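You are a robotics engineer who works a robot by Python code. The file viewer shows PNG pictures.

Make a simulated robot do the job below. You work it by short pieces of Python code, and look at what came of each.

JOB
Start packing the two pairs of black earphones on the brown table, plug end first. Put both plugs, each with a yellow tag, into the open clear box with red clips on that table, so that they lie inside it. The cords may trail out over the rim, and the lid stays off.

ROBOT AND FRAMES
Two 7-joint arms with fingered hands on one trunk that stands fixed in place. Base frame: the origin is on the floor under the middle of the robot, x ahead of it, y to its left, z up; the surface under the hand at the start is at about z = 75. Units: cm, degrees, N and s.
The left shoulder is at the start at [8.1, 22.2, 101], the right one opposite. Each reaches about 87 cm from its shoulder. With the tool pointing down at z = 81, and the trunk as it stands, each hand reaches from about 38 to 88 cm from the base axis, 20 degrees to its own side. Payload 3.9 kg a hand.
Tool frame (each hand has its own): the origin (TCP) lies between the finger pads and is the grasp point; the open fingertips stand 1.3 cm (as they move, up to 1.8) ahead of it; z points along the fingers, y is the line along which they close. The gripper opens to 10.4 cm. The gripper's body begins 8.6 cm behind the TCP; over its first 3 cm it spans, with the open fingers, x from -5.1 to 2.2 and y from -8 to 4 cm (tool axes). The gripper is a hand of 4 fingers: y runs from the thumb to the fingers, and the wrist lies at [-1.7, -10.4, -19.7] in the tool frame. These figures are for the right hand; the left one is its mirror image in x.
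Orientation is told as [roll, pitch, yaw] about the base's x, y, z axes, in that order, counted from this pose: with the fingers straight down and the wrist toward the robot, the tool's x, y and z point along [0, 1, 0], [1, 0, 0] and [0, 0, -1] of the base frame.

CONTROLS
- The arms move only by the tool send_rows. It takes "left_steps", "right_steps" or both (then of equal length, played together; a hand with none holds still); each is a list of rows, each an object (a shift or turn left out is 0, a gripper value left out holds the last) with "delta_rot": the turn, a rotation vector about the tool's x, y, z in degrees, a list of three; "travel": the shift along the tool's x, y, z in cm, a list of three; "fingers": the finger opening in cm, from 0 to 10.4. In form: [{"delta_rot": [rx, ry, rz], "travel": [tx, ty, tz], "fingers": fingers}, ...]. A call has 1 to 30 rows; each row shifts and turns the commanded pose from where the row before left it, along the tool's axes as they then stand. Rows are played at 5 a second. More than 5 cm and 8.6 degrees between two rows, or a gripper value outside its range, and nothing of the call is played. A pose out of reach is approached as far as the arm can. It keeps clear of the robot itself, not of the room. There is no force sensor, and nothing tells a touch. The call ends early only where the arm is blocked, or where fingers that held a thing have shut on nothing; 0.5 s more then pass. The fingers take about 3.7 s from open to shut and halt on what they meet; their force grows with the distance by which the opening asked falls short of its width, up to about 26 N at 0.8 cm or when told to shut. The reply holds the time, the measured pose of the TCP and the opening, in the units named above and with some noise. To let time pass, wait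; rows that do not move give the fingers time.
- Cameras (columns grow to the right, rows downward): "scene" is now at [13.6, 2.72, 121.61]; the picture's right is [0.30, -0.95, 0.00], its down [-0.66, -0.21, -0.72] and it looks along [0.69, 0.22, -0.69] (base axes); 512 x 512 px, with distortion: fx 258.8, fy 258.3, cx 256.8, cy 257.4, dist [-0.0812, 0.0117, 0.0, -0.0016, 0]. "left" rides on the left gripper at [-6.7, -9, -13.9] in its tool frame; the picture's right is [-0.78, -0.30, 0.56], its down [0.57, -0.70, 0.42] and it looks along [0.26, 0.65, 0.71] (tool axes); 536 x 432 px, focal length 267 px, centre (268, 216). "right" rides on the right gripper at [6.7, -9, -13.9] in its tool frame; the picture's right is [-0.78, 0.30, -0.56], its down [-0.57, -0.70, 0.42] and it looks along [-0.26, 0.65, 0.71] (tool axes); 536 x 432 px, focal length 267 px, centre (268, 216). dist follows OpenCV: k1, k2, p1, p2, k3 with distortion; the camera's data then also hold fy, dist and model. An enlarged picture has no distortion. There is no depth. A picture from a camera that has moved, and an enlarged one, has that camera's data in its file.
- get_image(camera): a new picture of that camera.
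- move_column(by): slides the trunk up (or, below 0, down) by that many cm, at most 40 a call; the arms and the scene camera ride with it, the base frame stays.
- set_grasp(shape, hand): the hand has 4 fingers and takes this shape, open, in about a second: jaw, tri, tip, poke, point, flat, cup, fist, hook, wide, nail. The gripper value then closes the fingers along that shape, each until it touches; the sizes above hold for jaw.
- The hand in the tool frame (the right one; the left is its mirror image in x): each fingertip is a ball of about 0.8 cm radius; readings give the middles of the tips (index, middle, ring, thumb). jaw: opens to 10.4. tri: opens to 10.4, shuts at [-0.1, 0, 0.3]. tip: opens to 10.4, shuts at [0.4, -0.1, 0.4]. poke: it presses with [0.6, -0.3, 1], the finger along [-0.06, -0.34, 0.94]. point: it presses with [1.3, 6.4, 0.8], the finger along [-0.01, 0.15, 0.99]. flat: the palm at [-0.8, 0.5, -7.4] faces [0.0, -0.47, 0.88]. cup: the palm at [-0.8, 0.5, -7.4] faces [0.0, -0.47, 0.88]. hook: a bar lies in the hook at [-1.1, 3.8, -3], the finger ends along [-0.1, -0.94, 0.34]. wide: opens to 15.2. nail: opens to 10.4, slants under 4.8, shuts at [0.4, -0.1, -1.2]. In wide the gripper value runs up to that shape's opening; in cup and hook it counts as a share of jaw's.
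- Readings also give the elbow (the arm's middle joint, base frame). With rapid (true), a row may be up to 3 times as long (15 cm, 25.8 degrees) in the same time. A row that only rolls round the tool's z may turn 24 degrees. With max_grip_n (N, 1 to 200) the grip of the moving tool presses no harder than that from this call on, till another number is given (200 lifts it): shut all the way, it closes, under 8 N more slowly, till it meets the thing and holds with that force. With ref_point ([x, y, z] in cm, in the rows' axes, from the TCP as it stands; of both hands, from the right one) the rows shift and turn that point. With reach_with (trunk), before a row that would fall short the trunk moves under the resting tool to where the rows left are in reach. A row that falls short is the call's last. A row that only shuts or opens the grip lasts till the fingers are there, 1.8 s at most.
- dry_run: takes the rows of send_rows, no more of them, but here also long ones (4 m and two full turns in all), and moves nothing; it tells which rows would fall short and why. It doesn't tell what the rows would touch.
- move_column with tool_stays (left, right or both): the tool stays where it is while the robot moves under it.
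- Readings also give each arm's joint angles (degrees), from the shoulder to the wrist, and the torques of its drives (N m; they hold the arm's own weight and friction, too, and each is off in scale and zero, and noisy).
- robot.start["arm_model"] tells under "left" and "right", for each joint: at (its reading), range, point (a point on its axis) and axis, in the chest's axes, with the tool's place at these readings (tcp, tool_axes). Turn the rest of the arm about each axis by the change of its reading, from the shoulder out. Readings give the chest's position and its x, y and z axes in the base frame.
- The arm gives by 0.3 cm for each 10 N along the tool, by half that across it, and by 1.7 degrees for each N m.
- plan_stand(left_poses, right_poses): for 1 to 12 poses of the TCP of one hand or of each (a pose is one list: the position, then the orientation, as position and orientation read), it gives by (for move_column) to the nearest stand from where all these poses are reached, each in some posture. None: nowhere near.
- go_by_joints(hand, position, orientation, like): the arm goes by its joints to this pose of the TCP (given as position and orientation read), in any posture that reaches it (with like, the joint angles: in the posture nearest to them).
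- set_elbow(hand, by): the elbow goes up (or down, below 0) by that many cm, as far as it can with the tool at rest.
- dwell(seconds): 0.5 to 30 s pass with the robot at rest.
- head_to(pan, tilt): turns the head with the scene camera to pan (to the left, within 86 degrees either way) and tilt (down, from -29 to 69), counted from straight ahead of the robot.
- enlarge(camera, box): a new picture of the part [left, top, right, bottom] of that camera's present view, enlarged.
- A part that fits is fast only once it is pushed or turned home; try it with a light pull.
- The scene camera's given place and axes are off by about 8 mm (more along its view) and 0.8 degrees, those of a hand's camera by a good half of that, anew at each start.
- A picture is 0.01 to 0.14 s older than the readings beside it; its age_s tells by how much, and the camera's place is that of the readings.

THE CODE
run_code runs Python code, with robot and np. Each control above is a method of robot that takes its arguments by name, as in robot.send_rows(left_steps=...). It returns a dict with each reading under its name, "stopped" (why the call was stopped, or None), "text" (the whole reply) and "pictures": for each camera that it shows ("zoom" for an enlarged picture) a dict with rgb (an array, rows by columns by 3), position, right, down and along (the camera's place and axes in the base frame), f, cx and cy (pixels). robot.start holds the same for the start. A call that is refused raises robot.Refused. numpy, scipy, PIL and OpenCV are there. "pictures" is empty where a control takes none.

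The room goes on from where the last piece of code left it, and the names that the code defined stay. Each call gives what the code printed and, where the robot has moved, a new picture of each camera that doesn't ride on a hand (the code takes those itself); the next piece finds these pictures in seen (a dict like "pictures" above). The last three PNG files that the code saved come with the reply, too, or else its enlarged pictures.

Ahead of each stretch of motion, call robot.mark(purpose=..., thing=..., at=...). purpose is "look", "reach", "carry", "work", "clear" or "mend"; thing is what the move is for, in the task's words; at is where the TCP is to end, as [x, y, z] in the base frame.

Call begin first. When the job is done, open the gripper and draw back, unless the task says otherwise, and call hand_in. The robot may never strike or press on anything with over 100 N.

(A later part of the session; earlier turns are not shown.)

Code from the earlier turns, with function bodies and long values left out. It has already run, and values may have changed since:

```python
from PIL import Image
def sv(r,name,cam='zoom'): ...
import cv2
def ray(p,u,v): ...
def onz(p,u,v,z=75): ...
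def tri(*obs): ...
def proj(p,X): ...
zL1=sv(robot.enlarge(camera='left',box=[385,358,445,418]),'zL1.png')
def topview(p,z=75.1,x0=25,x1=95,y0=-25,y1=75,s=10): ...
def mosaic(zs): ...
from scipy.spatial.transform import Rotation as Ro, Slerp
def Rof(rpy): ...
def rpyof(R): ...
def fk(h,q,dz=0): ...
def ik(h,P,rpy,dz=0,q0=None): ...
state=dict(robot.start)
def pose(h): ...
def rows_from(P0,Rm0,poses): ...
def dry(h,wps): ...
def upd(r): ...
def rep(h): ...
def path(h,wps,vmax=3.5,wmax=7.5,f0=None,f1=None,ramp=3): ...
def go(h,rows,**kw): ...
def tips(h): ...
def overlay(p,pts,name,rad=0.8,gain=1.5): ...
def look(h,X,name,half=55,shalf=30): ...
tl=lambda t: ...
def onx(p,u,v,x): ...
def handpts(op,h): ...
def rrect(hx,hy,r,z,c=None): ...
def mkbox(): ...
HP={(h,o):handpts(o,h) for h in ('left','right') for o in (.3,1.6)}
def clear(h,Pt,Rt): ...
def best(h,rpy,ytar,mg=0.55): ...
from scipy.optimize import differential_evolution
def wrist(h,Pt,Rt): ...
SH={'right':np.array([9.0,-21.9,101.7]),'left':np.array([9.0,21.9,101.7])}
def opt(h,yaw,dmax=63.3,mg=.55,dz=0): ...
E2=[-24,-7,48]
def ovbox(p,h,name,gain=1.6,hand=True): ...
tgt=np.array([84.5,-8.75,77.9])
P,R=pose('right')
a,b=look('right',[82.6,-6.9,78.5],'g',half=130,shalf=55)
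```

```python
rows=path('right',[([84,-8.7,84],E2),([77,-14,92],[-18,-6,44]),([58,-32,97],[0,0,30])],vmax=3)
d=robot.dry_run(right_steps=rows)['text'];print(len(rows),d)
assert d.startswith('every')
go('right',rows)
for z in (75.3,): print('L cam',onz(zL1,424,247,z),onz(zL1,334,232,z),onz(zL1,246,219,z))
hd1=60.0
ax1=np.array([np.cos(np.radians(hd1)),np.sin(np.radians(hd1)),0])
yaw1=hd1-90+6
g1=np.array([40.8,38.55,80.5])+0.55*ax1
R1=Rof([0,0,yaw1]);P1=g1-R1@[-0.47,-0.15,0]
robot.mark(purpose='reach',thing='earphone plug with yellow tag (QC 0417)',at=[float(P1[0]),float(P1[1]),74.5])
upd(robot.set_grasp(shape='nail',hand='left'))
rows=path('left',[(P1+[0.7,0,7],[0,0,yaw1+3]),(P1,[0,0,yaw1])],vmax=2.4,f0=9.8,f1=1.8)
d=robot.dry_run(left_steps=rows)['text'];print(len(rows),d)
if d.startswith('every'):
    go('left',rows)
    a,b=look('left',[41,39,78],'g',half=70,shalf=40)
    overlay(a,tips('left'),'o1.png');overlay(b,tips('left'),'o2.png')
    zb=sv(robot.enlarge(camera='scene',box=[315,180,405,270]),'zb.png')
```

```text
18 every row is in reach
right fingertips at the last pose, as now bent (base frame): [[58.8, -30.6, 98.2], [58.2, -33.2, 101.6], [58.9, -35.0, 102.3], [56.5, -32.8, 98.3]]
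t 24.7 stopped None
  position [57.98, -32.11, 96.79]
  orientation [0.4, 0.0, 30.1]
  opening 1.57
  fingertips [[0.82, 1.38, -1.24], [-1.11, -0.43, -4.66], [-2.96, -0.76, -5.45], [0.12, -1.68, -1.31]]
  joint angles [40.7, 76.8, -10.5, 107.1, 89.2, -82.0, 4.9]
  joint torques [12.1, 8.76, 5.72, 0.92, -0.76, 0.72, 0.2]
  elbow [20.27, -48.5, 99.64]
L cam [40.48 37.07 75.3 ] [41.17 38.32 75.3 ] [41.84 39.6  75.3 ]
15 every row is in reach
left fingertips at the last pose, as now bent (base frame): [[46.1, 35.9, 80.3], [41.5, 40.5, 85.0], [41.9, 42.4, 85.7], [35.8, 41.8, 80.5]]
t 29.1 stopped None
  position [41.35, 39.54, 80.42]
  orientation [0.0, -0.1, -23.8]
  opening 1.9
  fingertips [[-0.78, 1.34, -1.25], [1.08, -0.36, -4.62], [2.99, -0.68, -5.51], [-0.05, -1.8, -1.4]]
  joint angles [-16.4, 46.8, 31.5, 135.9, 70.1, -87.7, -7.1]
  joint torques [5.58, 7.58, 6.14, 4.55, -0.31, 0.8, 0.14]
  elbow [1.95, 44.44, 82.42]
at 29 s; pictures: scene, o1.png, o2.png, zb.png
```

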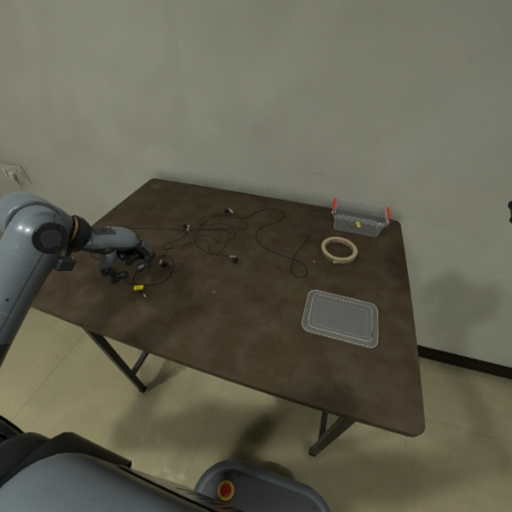

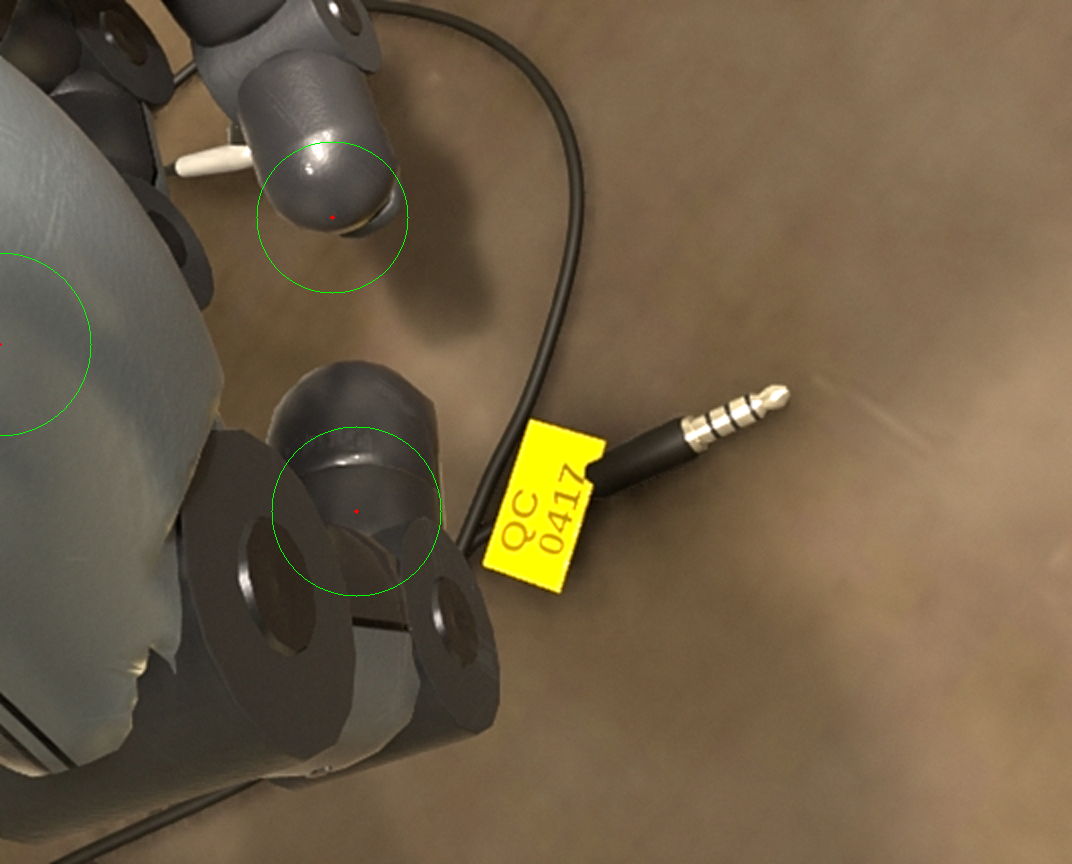

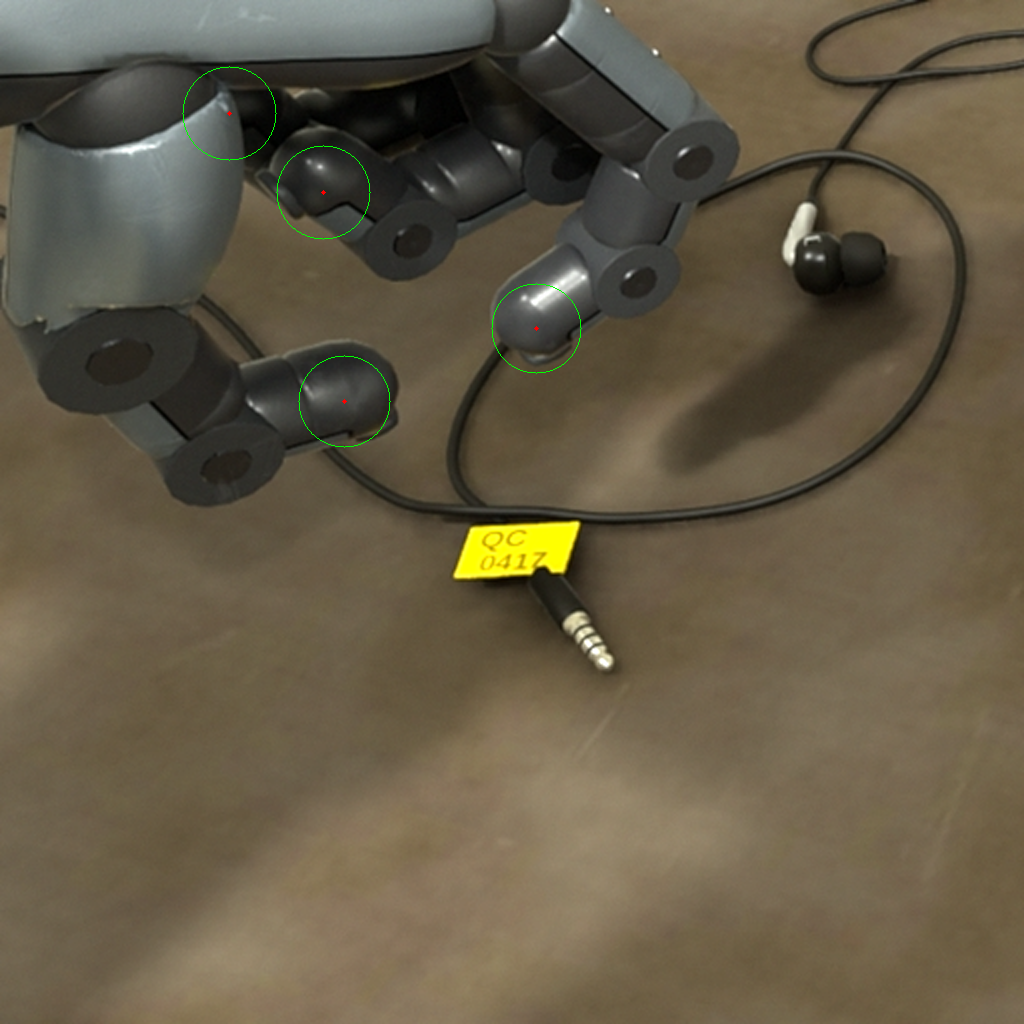

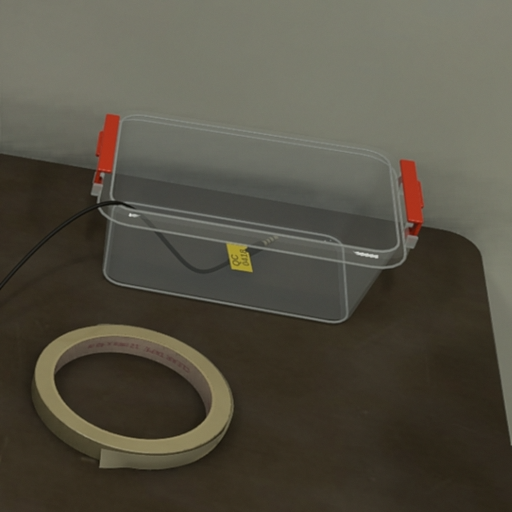

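```python
def shift_for(p,pairs):
    ds=[]
    for X,(u,v) in pairs:
        o,d=ray(p,u,v);w=X-o;ds.append(w-(w@d)*d)
    return np.mean(ds,0)
T=tips('left')
sa=shift_for(a,[(T[0],(162.5,81)),(T[3],(177.5,224))]);sb=shift_for(b,[(T[0],(268.5,158)),(T[3],(176,194))])
print(sa,sb)
P,R=pose('left');saT=R.T@sa
ac=dict(a,position=a['position']+sa);bc=dict(b,position=b['position']+sb)
for A,B in ((ac,b),(ac,bc)):
    print('tip',tri((A,395,196),(B,305,335)),'neck',tri((A,343,218.5),(B,288,309)),'rear',tri((A,294,239),(B,271,286)))
print(onz(ac,395,196,75.25),onz(ac,343,218.5,75.25),onz(ac,294,239,75.25))
print(onz(bc,305,335,75.25),onz(bc,288,309,75.25),onz(b,288,309,75.25))
print('crossing cord',[onz(ac,u/2,v/2,75.15) for u,v in [(490,480),(525,405),(555,330),(575,240)]])
```

```text
[-0.32  0.43 -0.21] [-0.18 -0.01 -0.14]
tip (array([39.8 , 37.32, 75.25]), [0.03, 0.03]) neck (array([40.54, 38.54, 75.39]), [0.06, 0.06]) rear (array([41.23, 39.73, 75.51]), [0.05, 0.05])
tip (array([39.74, 37.33, 75.13]), [0.08, 0.08]) neck (array([40.47, 38.55, 75.27]), [0.05, 0.05]) rear (array([41.16, 39.73, 75.41]), [0.06, 0.06])
[39.77 37.32 75.25] [40.54 38.55 75.25] [41.32 39.75 75.25]
[39.58 37.22 75.25] [40.43 38.55 75.25] [40.69 38.67 75.25]
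crossing cord [array([42.56, 40.66, 75.15]), array([42.81, 39.58, 75.15]), array([43.14, 38.53, 75.15]), array([43.75, 37.37, 75.15])]
at 29 s; pictures: none, as the robot has not moved
```

```python
hd1=58.3
ax1=np.array([np.cos(np.radians(hd1)),np.sin(np.radians(hd1)),0])
yaw1=-22
g1=np.array([40.52,38.55,74.8])+0.72*ax1
R1=Rof([0,0,yaw1]);P1=g1-R1@[-0.42,-0.2,0]
go('left',path('left',[(P1+[0,0,2.5],[0,0,yaw1]),(P1,[0,0,yaw1])],vmax=1.5))
print(P1)
a,b=look('left',g1+[0,0,.9],'g')
```

```text
t 30.8 stopped None
  position [41.19, 39.39, 74.98]
  orientation [-0.1, -0.1, -22.4]
  opening 1.76
  fingertips [[-0.92, 1.43, -1.25], [1.08, -0.36, -4.62], [3.01, -0.73, -5.47], [0.03, -1.73, -1.26]]
  joint angles [-20.8, 42.8, 25.4, 134.6, 62.6, -80.7, -10.0]
  joint torques [5.34, 7.18, 5.67, 5.07, -0.35, 0.73, 0.1]
  elbow [-0.28, 42.54, 80.85]
[41.24 39.48 74.8 ]
at 31 s; pictures: scene, gh.png, gs.png
```

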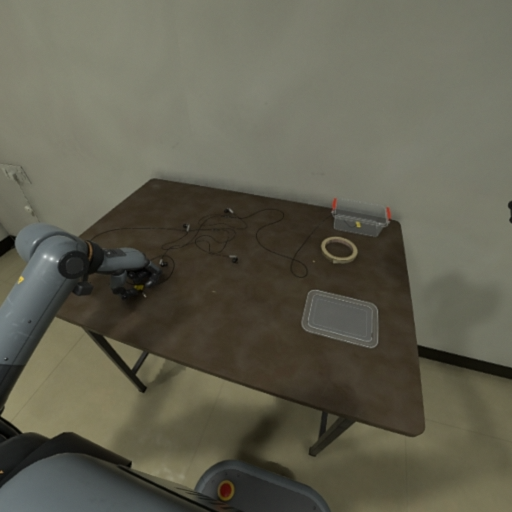

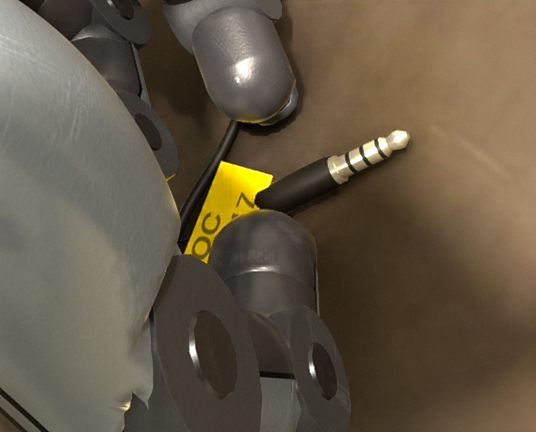

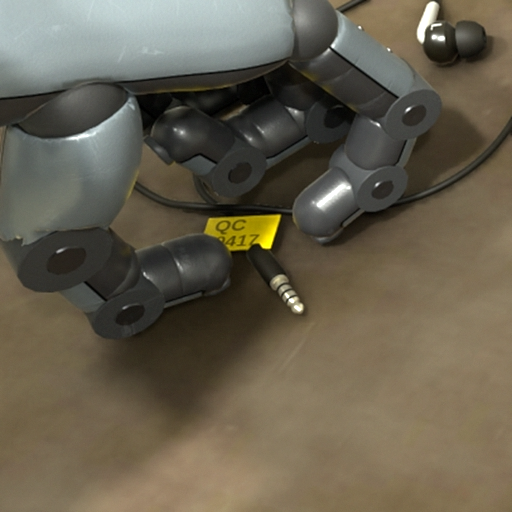

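```python
go('left',[{'travel':[0,0,0.3]},{'travel':[0,0,0.22]}])
a,b=look('left',g1+[0,0,.9],'g')
```

```text
t 31.7 stopped None
  position [41.15, 39.28, 74.61]
  orientation [0.0, -0.1, -22.4]
  opening 1.83
  fingertips [[-0.92, 1.43, -1.25], [1.08, -0.36, -4.62], [3.01, -0.73, -5.47], [0.03, -1.7, -1.35]]
  joint angles [-21.2, 42.5, 24.9, 134.6, 62.1, -80.2, -10.3]
  joint torques [3.88, 6.51, 4.72, 4.56, -0.16, 0.58, 0.11]
  elbow [-0.3, 42.41, 81.15]
at 32 s; pictures: scene, gh.png, gs.png
```

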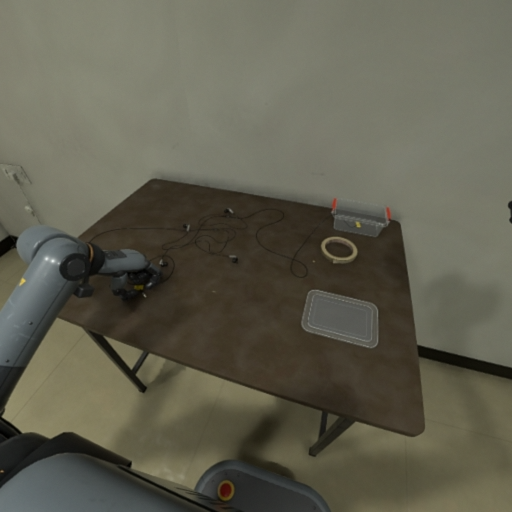

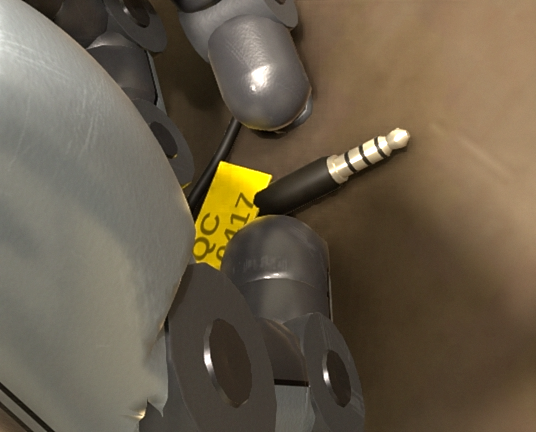

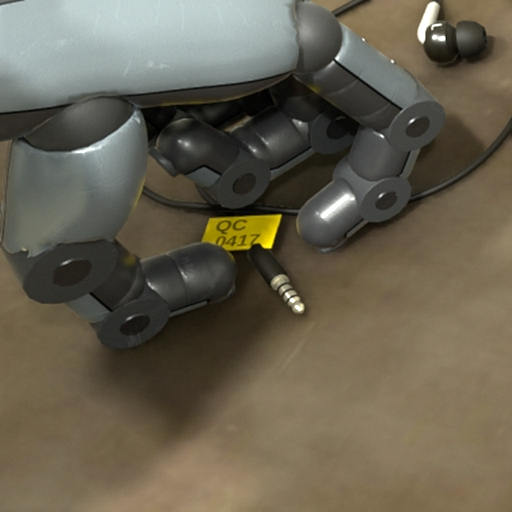

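```python
go('left',[{'fingers':0}],max_grip_n=5)
a,b=look('left',g1+[0,0,.9],'g')
```

```text
t 33.2 stopped None
  position [41.14, 39.35, 74.43]
  orientation [0.0, -0.2, -22.4]
  opening 0.15
  fingertips [[-0.73, 0.57, -1.16], [1.16, -0.3, -4.87], [3.02, -0.7, -5.8], [0.09, -1.09, -1.39]]
  joint angles [-21.1, 42.4, 24.8, 134.6, 62.0, -80.1, -10.3]
  joint torques [3.86, 6.2, 4.99, 4.45, -0.25, 0.28, 0.07]
  elbow [-0.26, 42.44, 81.13]
at 33 s; pictures: scene, gh.png, gs.png
```

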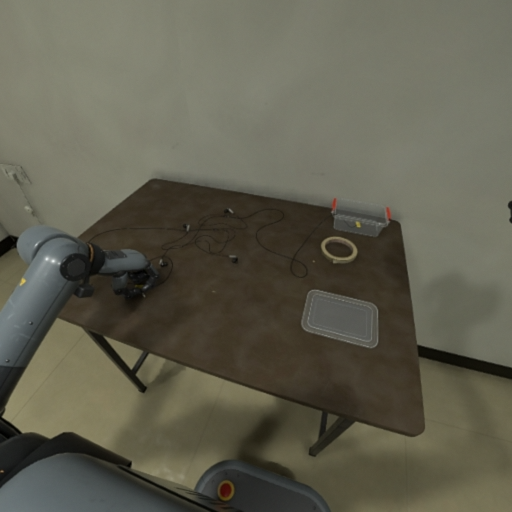

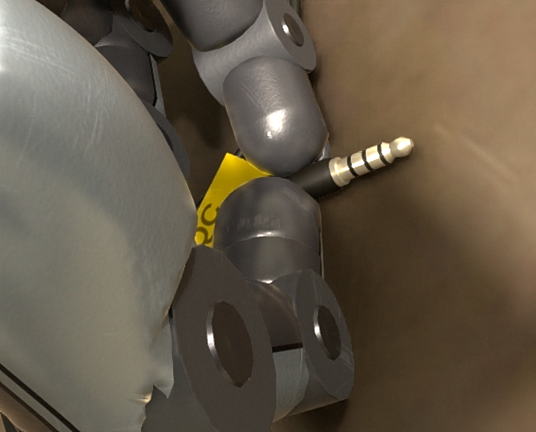

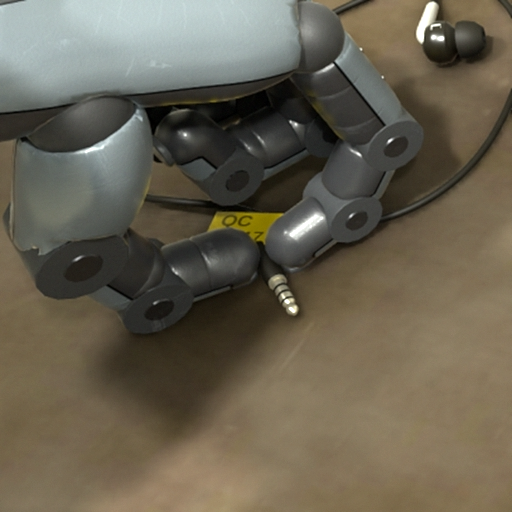

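```python
robot.mark(purpose='carry',thing='earphone plug with yellow tag (QC 0417)',at=[84,-7.5,80.3])
go('left',[{'travel':[0,0,-0.8]}]*7+[{'travel':[0,0,-1.2]}]*3+[{'travel':[0,0,-.8]}])
a,b=look('left',pose('left')[0]+[0,0,1],'g',shalf=75)
```

```text
t 35.8 stopped None
  position [41.29, 39.42, 84.51]
  orientation [0.0, 0.0, -22.4]
  opening 0.09
  fingertips [[-0.73, 0.57, -1.16], [1.1, -0.27, -5.65], [2.98, -0.58, -6.29], [0.09, -1.09, -1.39]]
  joint angles [-13.3, 50.0, 35.4, 136.8, 73.9, -91.9, -2.1]
  joint torques [6.58, 8.29, 6.13, 3.04, -0.25, 0.82, 0.12]
  elbow [3.54, 45.42, 83.63]
at 36 s; pictures: scene, gh.png, gs.png
```

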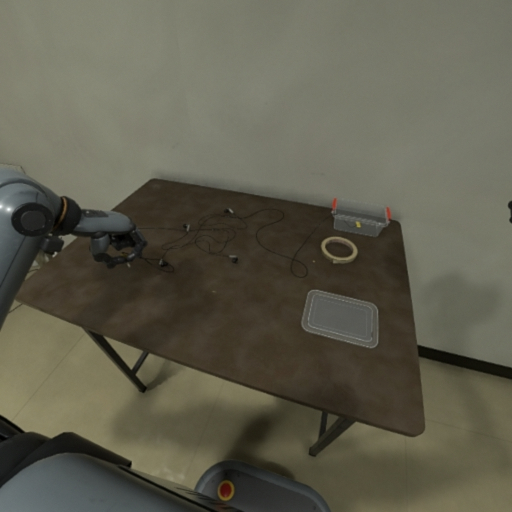

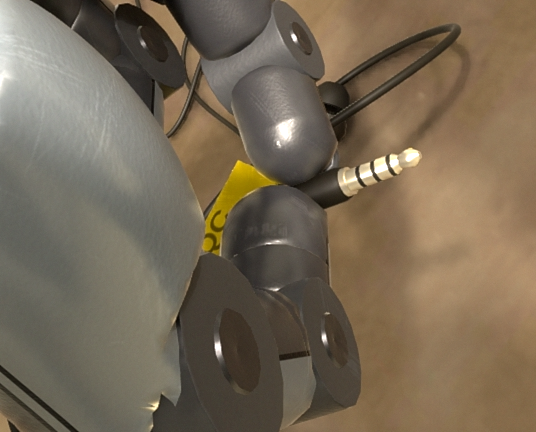

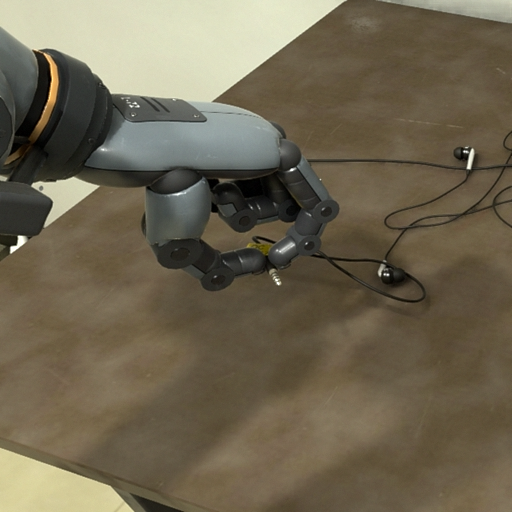

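```python
def zoom(cam,box,name,gain=1.8):
    p=robot.enlarge(camera=cam,box=[int(v) for v in box])['pictures']['zoom'];overlay(p,[],name,gain=gain);return p
c1=zoom('scene',[105,220,185,300],'c1.png')
c2=zoom('scene',[30,190,180,340],'c2.png')
c3=robot.get_image(camera='left')['pictures']['left'];overlay(c3,[],'c3.png')
```

```text
at 36 s; pictures: c1.png, c2.png, c3.png
```

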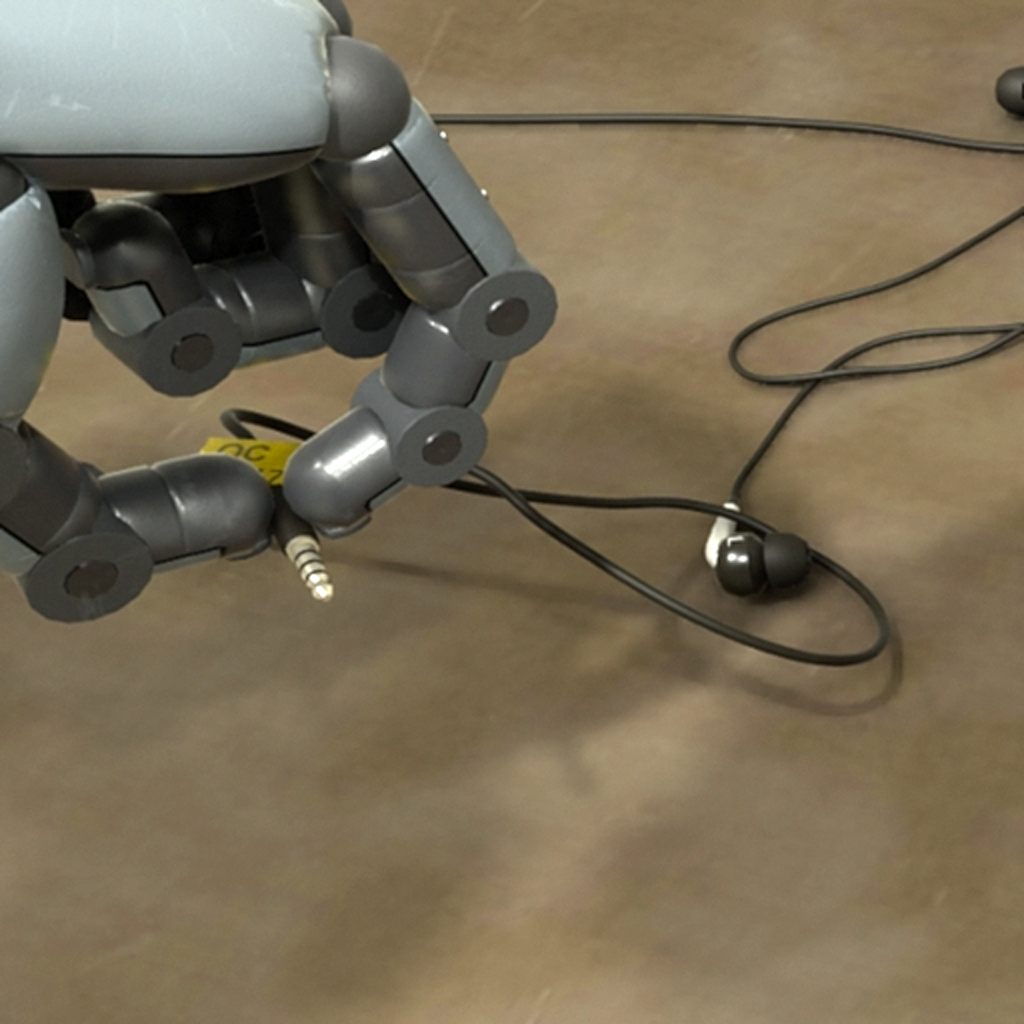

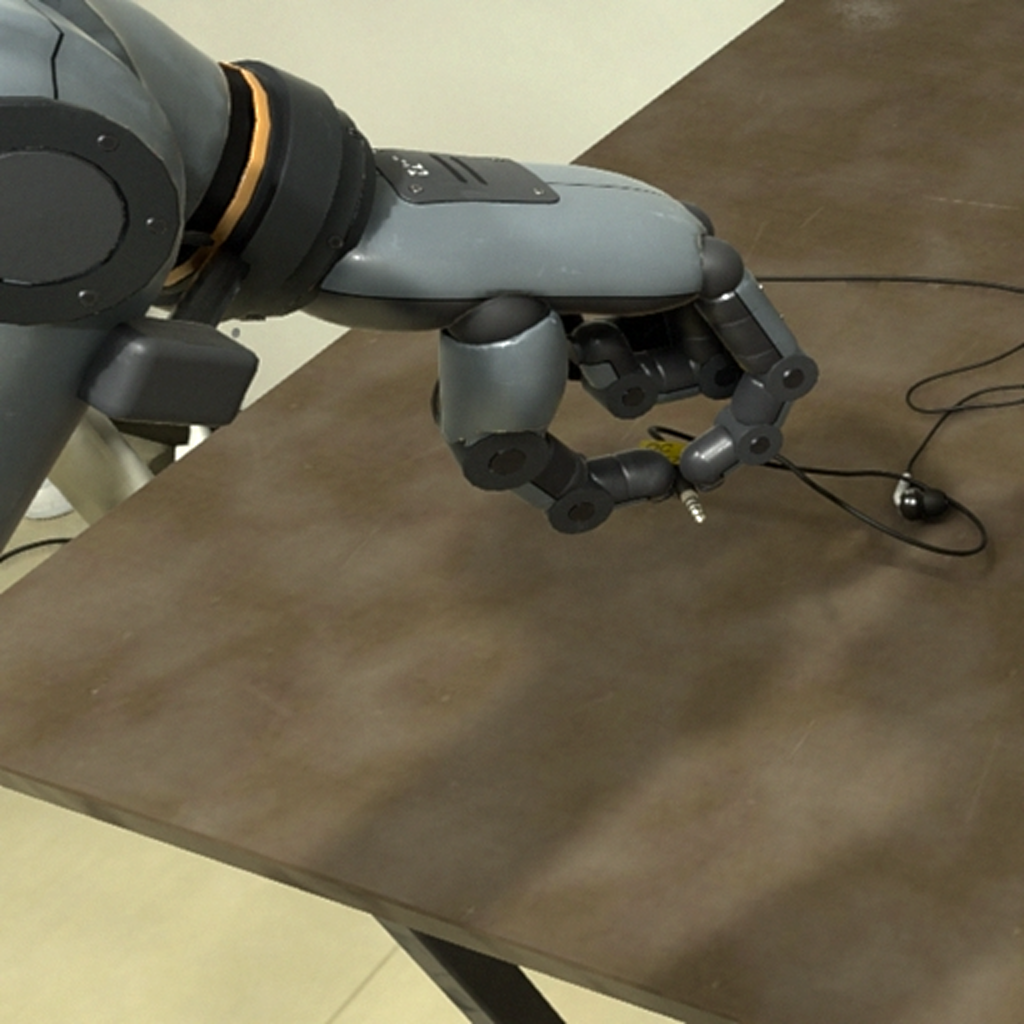

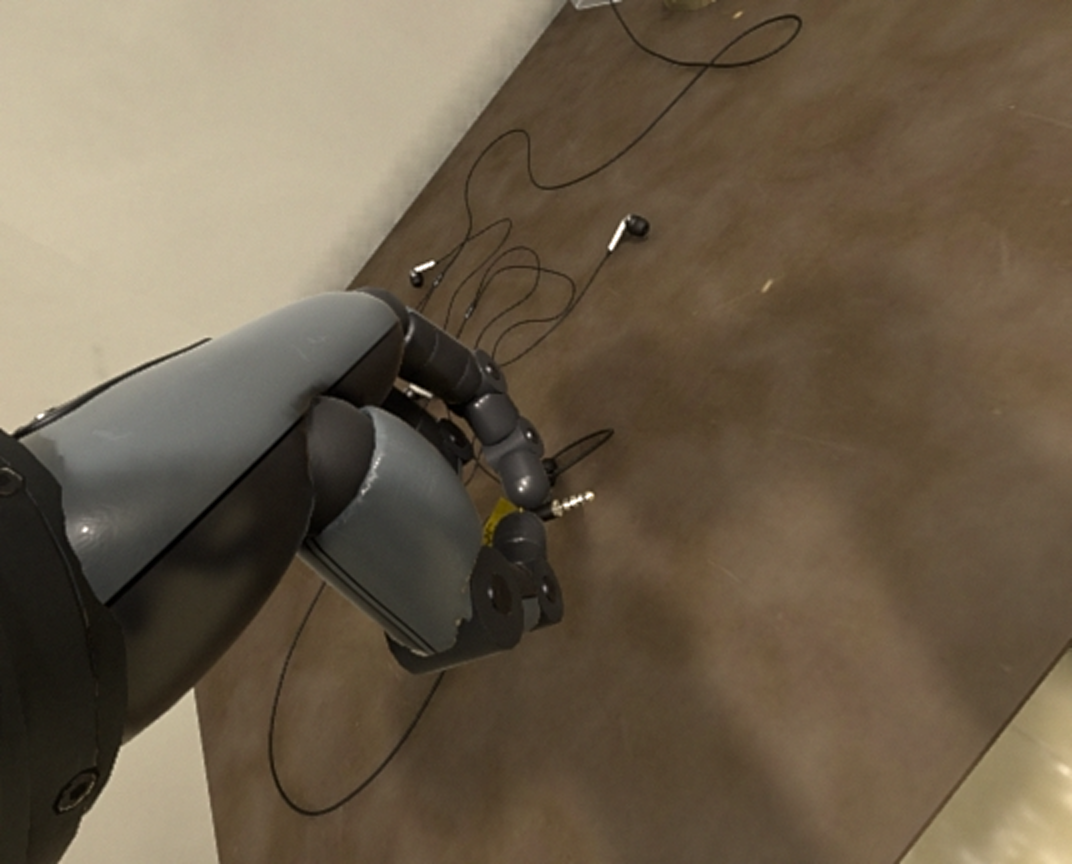

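```python
P,R=pose('left')
ac=dict(a,position=a['position']+R@saT)
print('tip',tl(tri((ac,421,156),(c1,162,299))),'neck',tl(tri((ac,341,183),(c1,150,271))))
cd=np.array([1,0.22,0]);cd/=np.linalg.norm(cd)
SH['left']=np.array([9.0,21.85,102.0])
def opt2(ytar,dz=0,dmax=63.1,mg=.6):
    h='left'
    def build(x):
        Rt=Rof(x[2:5]);pl=np.array([x[0],ytar,x[1]]);return pl,pl-Rt@np.array([-.35,-.3,-.9]),Rt
    def f(x):
        pl,Pt,Rt=build(x)
        c=min(clear(h,Pt+[0,0,k],Rt) for k in (0,1.5));cam=Pt+Rt@[-6.7,-9,-13.9];cp=pl+4*Rt@cd
        return x[1]+20*max(0,mg-c)+10*max(0,np.linalg.norm(wrist(h,Pt,Rt)-SH[h]-[0,0,dz])-dmax)+2*max(0,83-cam[2])+0.5*max(0,cp[0]-84.5)
    s=differential_evolution(f,[(81,84.5),(77,85),(-40,60),(-60,0),(-70,20)],seed=1,maxiter=70,popsize=10,polish=False,tol=1e-4)
    pl,Pt,Rt=build(s.x);q,er=ik(h,Pt,s.x[2:],dz,q0=[72,3,-43,31,24,-26,35])
    print(ytar,dz,'plug',pl,'tcp',Pt,'rpy',s.x[2:].round(1),'cord',Rt@cd,'clr',round(clear(h,Pt,Rt),2),q.round(),round(er,2),'cam',Pt+Rt@[-6.7,-9,-13.9])
for yt in (-7,-9,-11):
    for dz in (0,-10): opt2(yt,dz)
```

```text
tip (array([-2.41, -0.9 , -0.71]), [0.11, 0.11]) neck (array([-1.02, -0.51, -0.76]), [0.13, 0.13])
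-7 0 plug [82.13 -7.   79.85] tcp [83.07 -6.98 79.49] rpy [ 46.7  -1.2 -70. ] cord [0.7  0.04 0.71] clr 0.6 [ 77.   8. -63.  39.  43. -32. -25.] 0.0 cam [66.14 -3.48 83.96]
-7 -10 plug [84.32 -7.   80.52] tcp [84.88 -6.94 79.67] rpy [-28.8 -15.3  19.6] cord [ 0.03  0.92 -0.4 ] clr 0.6 [ 80.   1. -36.  31.  13. -47.  75.] 0.0 cam [ 72.58 -10.42  92.15]
-9 0 plug [81.51 -9.   80.74] tcp [82.42 -9.07 80.31] rpy [ 37.4 -11.8 -68.8] cord [0.76 0.2  0.62] clr 0.6 [ 76.   8. -57.  41.  52. -30. -26.] 0.0 cam [65.89 -4.5  85.28]
-9 -10 plug [81.38 -9.   80.69] tcp [82.28 -9.08 80.24] rpy [ 36.2 -11.  -69.4] cord [0.77 0.18 0.61] clr 0.6 [ 82.   9. -46.  43.  54. -42. -32.] 0.0 cam [65.95 -4.29 85.65]
-11 0 plug [ 81.35 -11.    81.61] tcp [ 82.25 -11.19  81.2 ] rpy [ 31.6 -23.7 -68.5] cord [0.77 0.31 0.56] clr 0.6 [ 74.   9. -54.  42.  61. -22. -30.] 0.01 cam [65.91 -5.18 85.2 ]
-11 -10 plug [ 81.29 -11.    81.54] tcp [ 82.16 -11.22  81.09] rpy [ 28.  -24.  -68.4] cord [0.81 0.31 0.51] clr 0.6 [ 80.   9. -39.  43.  62. -37. -35.] 0.0 cam [66.2  -4.71 85.76]
at 36 s; pictures: none, as the robot has not moved
```

```python
def opt3(ytar,yaw,dz=0,dmax=63.2,mg=.55):
    h='left'
    def build(x):
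        Rt=Rof([x[2],x[3],yaw]);pl=np.array([x[0],ytar,x[1]]);return pl,pl-Rt@np.array([-.35,-.3,-.8]),Rt
    def f(x):
        pl,Pt,Rt=build(x)
        c=min(clear(h,Pt+[0,0,k],Rt) for k in (0,1.5))
        return x[1]+0.15*x[0]+20*max(0,mg-c)+10*max(0,np.linalg.norm(wrist(h,Pt,Rt)-SH[h]-[0,0,dz])-dmax)
    s=differential_evolution(f,[(81,84.5),(77,85),(-50,50),(-60,10)],seed=1,maxiter=60,popsize=10,polish=False,tol=1e-4)
    pl,Pt,Rt=build(s.x);q,er=ik(h,Pt,[*s.x[2:],yaw],dz,q0=[72,3,-43,31,24,-26,35])
    print(ytar,yaw,'plug',pl,'tcp',Pt,'rp',s.x[2:].round(1),'cord',Rt@cd,'clr',round(clear(h,Pt,Rt),2),q.round(),round(er,2))
for yaw in (-45,-30,-15,0,15,30):
    for yt in (-7,-8.5): opt3(yt,yaw)
```

```text
-7 -45 plug [83.27 -7.   80.6 ] tcp [84.08 -6.88 80.17] rp [ 25.5 -20.9] cord [0.66 0.59 0.47] clr 0.55 [ 74.   5. -54.  34.  29. -29.  10.] 0.0
-8.5 -45 plug [83.31 -8.5  80.96] tcp [84.15 -8.34 80.6 ] rp [ 30.2 -22.7] cord [0.6  0.59 0.54] clr 0.56 [ 74.   1. -56.  30.  16. -26.  21.] 0.0
-7 -30 plug [83.67 -7.   80.87] tcp [84.43 -6.86 80.36] rp [ 11.4 -26. ] cord [0.57 0.77 0.27] clr 0.55 [ 73.   3. -49.  31.  22. -28.  27.] 0.0
-8.5 -30 plug [83.71 -8.5  81.19] tcp [84.49 -8.36 80.72] rp [ 12.1 -29. ] cord [0.55 0.78 0.28] clr 0.56 [ 73.   1. -49.  29.  14. -25.  34.] 0.0
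-7 -15 plug [84.49 -7.   80.88] tcp [85.22 -6.92 80.32] rp [ -5.9 -30.8] cord [0.48 0.88 0.02] clr 0.55 [ 71.   1. -42.  28.  13. -22.  44.] 0.0
-8.5 -15 plug [83.97 -8.5  81.31] tcp [84.7  -8.39 80.75] rp [ -4.2 -30.3] cord [0.47 0.88 0.05] clr 0.56 [ 72.  -0. -44.  27.  10. -24.  48.] 0.0
-7 0 plug [81.   -7.   81.92] tcp [81.42 -6.96 81.09] rp [-20.9  -7.8] cord [ 0.26  0.91 -0.32] clr 0.55 [ 75.   2. -34.  35.  32. -48.  46.] 0.0
-8.5 0 plug [84.11 -8.5  81.28] tcp [84.77 -8.47 80.63] rp [-22.  -26.6] cord [ 0.36  0.91 -0.23] clr 0.55 [ 71.  -1. -38.  27.   9. -24.  60.] 0.0
-7 15 plug [84.27 -7.   80.65] tcp [84.81 -7.05 79.9 ] rp [-36.  -14.7] cord [ 0.14  0.85 -0.5 ] clr 0.57 [ 71.  -1. -33.  28.  13. -29.  72.] 0.0
-8.5 15 plug [84.22 -8.5  81.03] tcp [84.8  -8.6  80.31] rp [-39.7 -16.8] cord [ 0.18  0.83 -0.53] clr 0.55 [ 70.  -3. -32.  26.   8. -24.  75.] 0.0
-7 30 plug [81.   -7.   81.41] tcp [81.26 -6.99 80.52] rp [-31.4   4.7] cord [-0.27  0.81 -0.53] clr 0.55 [ 76.  -2. -33.  31.  19. -57.  84.] 0.0
-8.5 30 plug [84.05 -8.5  80.67] tcp [84.55 -8.58 79.89] rp [-45.2  -6.5] cord [-0.09  0.74 -0.66] clr 0.55 [ 71.  -4. -36.  25.   2. -33. 101.] 0.0
at 36 s; pictures: none, as the robot has not moved
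```

```python
E1=[-12,-31,-9]
for yt in (-7,-8,-9):
    pl,Pt=best('left',E1,yt,0.55);print(pl,Pt,ik('left',Pt,E1,q0=[72,3,-43,31,24,-26,35]))
rows=path('left',[([46,37,92],[0,-3,-21]),([76,18,91],[-8,-22,-13]),([83,3,87.5],[-11,-29,-10]),([83.7,-9.5,84.8],E1)],vmax=2.8,wmax=6)
d=robot.dry_run(left_steps=rows)['text'];print(len(rows),d)
if d.startswith('every'):
    go('left',rows)
    a,b=look('left',[82.6,-6.9,81],'g',half=130,shalf=55)
    p=robot.get_image(camera='right')['pictures']['right'];u,v=proj(p,[82.6,-5,80])
    c=zoom('right',[u-65,v-65,u+65,v+65],'c.png',1.5)
```

```text
[85.  -7.  80.8] [85.82 -6.94 80.04] (array([ 73.77,  -1.67, -41.59,  20.08,  11.63, -17.11,  51.71]), np.float64(0.0017171753213529662))
[85.  -8.  80.8] [85.82 -7.94 80.04] (array([ 78.54,  -2.4 , -65.03,  13.31,  25.96, -12.6 ,  62.62]), np.float64(0.0240605364915848))
[85.  -9.  80.8] [85.82 -8.94 80.04] (array([  83.43,   -0.75, -112.77,   13.86,   48.23,   -7.59,   89.82]), np.float64(0.1329571774976772))
29 every row is in reach
left fingertips at the last pose, as now bent (base frame): [[83.5, -10.0, 86.1], [81.2, -6.8, 89.0], [81.1, -4.8, 89.1], [82.2, -8.9, 85.3]]
t 42.0 stopped None
  position [83.8, -9.45, 84.73]
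  orientation [-11.8, -30.9, -8.9]
  opening 0.08
  fingertips [[-0.73, 0.57, -1.16], [1.1, -0.27, -5.65], [2.98, -0.58, -6.29], [0.09, -1.09, -1.39]]
  joint angles [69.4, 0.5, -35.6, 38.1, 6.0, -31.1, 50.3]
  joint torques [21.97, 1.36, 3.4, 6.81, -0.81, 1.04, 0.23]
  elbow [35.24, 14.61, 92.08]
Traceback (most recent call last):
  File "code33", line 9, in <module>
    a,b=look('left',[82.6,-6.9,81],'g',half=130,shalf=55)
        ~~~~^^^^^^^^^^^^^^^^^^^^^^^^^^^^^^^^^^^^^^^^^^^^^
  File "code11", line 11, in look
    a=robot.enlarge(camera=h,box=[int(u-half),int(v-half),int(u+half),int(v+half)])['pictures']['zoom']
      ~~~~~~~~~~~~~^^^^^^^^^^^^^^^^^^^^^^^^^^^^^^^^^^^^^^^^^^^^^^^^^^^^^^^^^^^^^^^^
Refused: 472 is not a number from 0 to 432
at 42 s; pictures: scene
```

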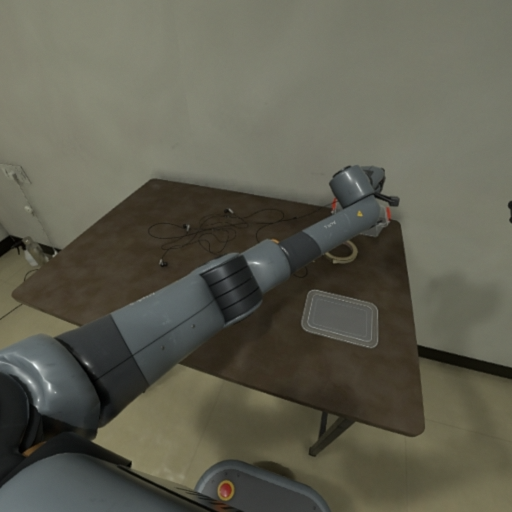

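```python
def lookbox():
    global a,c
    a=robot.enlarge(camera='left',box=[110,152,420,432])['pictures']['zoom'];P,R=pose('left');a=dict(a,position=a['position']+R@saT)
    ovbox(a,'left','o1.png',hand=False)
    p=robot.get_image(camera='right')['pictures']['right'];u,v=proj(p,[82.6,-5,80])
    c=robot.enlarge(camera='right',box=[int(u-70),int(v-60),int(u+70),int(v+60)])['pictures']['zoom'];ovbox(c,'left','o2.png',hand=False)
lookbox()
zoom('scene',[130,140,410,330],'o3.png');
```

```text
at 42 s; pictures: o1.png, o2.png, o3.png
```

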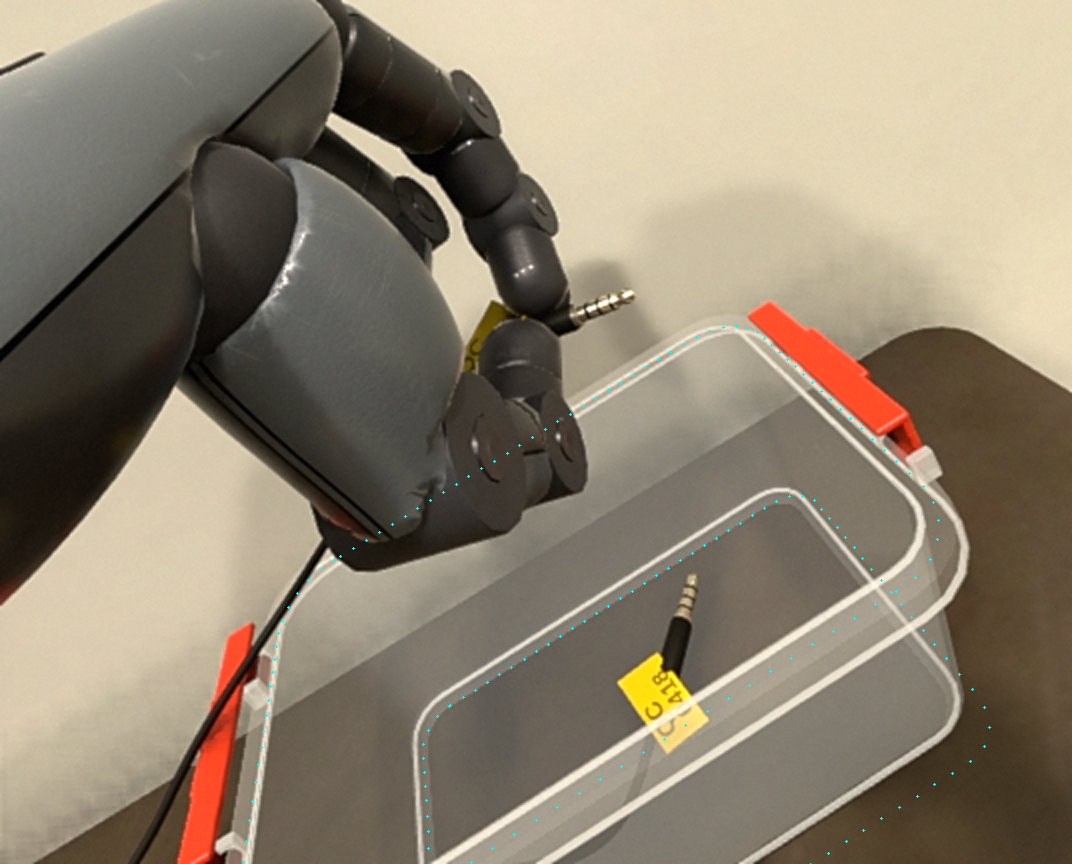

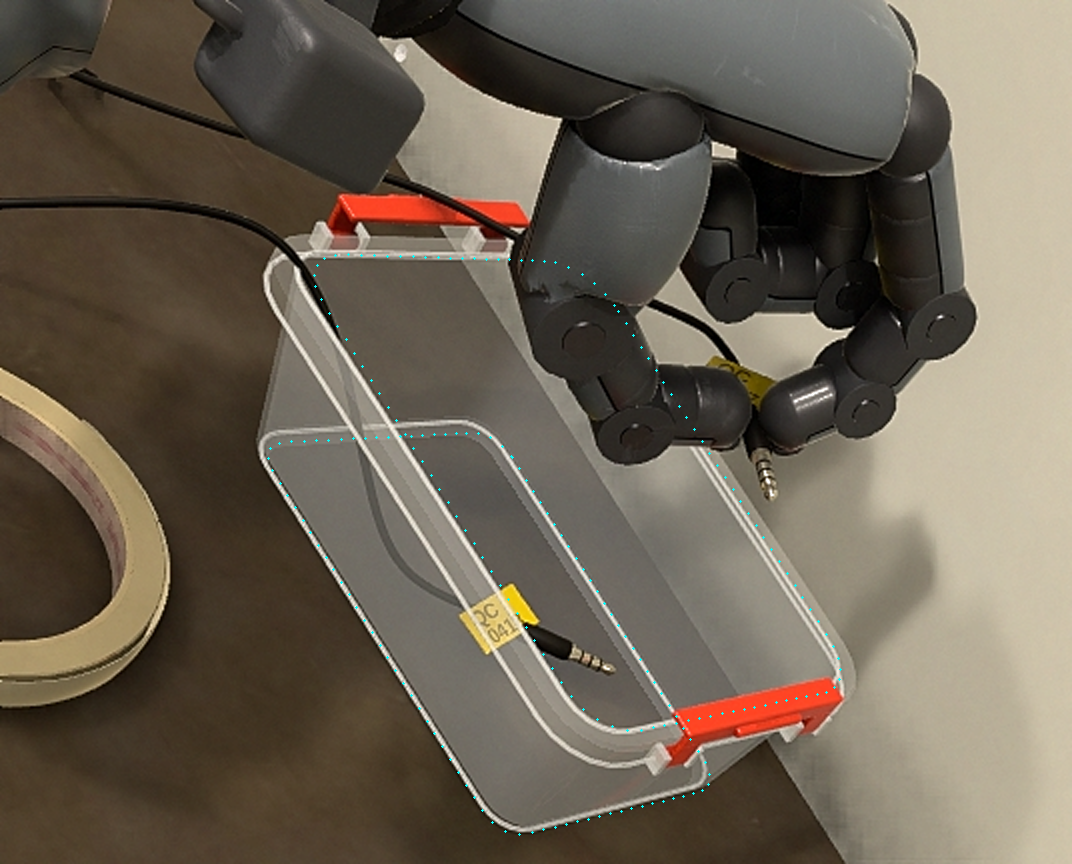

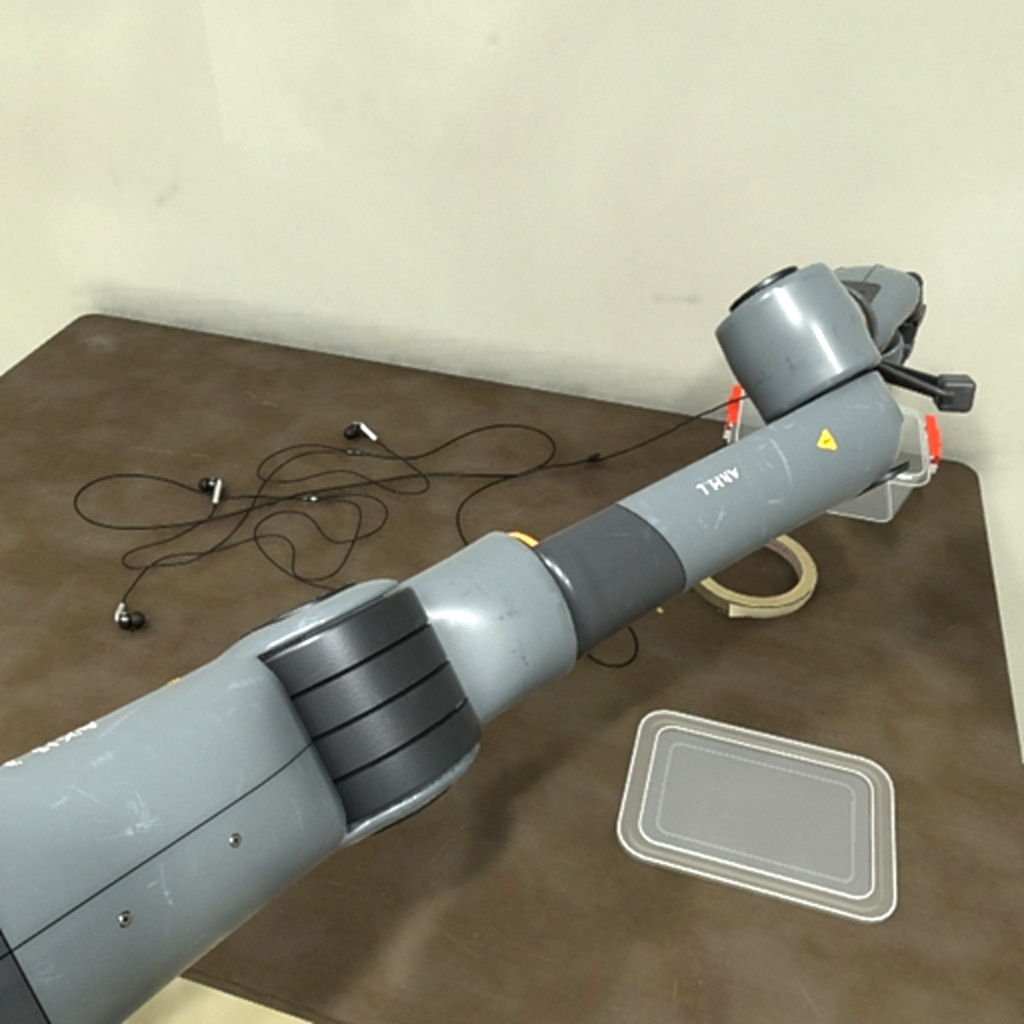

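```python
k=zoom('scene',[262,190,332,245],'k.png',2.2)
E1f=[-6,-31,-14]
Pf=np.array([84.6,-8.3,80.8])
print(clear('left',Pf,Rof(E1f)),ik('left',Pf,E1f,q0=state['left_joint angles']))
rows=path('left',[([82.6,-12.3,83.6],[-9,-33,-12]),([83.4,-10.6,82.1],[-7,-32,-13]),(Pf,E1f)],vmax=1.1,ramp=2)
P,R=pose('left')
for r_ in rows:
    P=P+R@r_['travel'];R=R@Ro.from_rotvec(np.radians(r_['delta_rot'])).as_matrix()
    print(P,round(clear('left',P,R),2),'tip',P+R@[-2.4,-.9,-.7],ik('left',P,rpyof(R),q0=state['left_joint angles'])[0].round())
print(robot.dry_run(left_steps=rows)['text'])
```

```text
0.46926050944596676 (array([ 70.4 ,  -0.82, -38.67,  29.45,   6.81, -24.04,  47.06]), np.float64(0.0005983188469858971))
[83.61 -9.9  84.68] 2.8 tip [ 81.9  -11.86  85.21] [ 69.   0. -36.  39.   5. -31.  51.]
[ 83.23 -10.79  84.52] 2.48 tip [ 81.5  -12.74  85.02] [ 69.  -1. -36.  39.   3. -31.  52.]
[ 82.86 -11.65  84.26] 2.08 tip [ 81.11 -13.59  84.72] [ 69.  -1. -37.  38.   1. -30.  53.]
[ 82.6  -12.3   83.63] 1.39 tip [ 80.82 -14.23  84.04] [ 68.  -2. -37.  37.  -1. -29.  55.]
[ 82.86 -11.73  82.92] 0.84 tip [ 81.09 -13.67  83.3 ] [ 69.  -2. -38.  36.  -1. -28.  54.]
[ 83.21 -11.    82.38] 0.62 tip [ 81.44 -12.94  82.74] [ 69.  -2. -38.  35.   0. -28.  53.]
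[ 83.57 -10.25  81.86] 0.49 tip [ 81.8  -12.2   82.22] [ 69.  -2. -38.  33.   2. -27.  51.]
[83.97 -9.49 81.39] 0.45 tip [ 82.19 -11.43  81.74] [ 69.  -1. -38.  32.   3. -26.  50.]
[84.38 -8.7  80.98] 0.41 tip [ 82.6  -10.64  81.33] [ 70.  -1. -39.  30.   6. -25.  48.]
[84.6 -8.3 80.8] 0.47 tip [ 82.82 -10.24  81.15] [ 70.  -1. -39.  29.   7. -24.  47.]
every row is in reach
left fingertips at the last pose, as now bent (base frame): [[84.2, -8.9, 82.1], [82.0, -6.0, 85.3], [82.0, -3.9, 85.5], [83.0, -7.8, 81.4]]
at 42 s; pictures: scene, k.png
```

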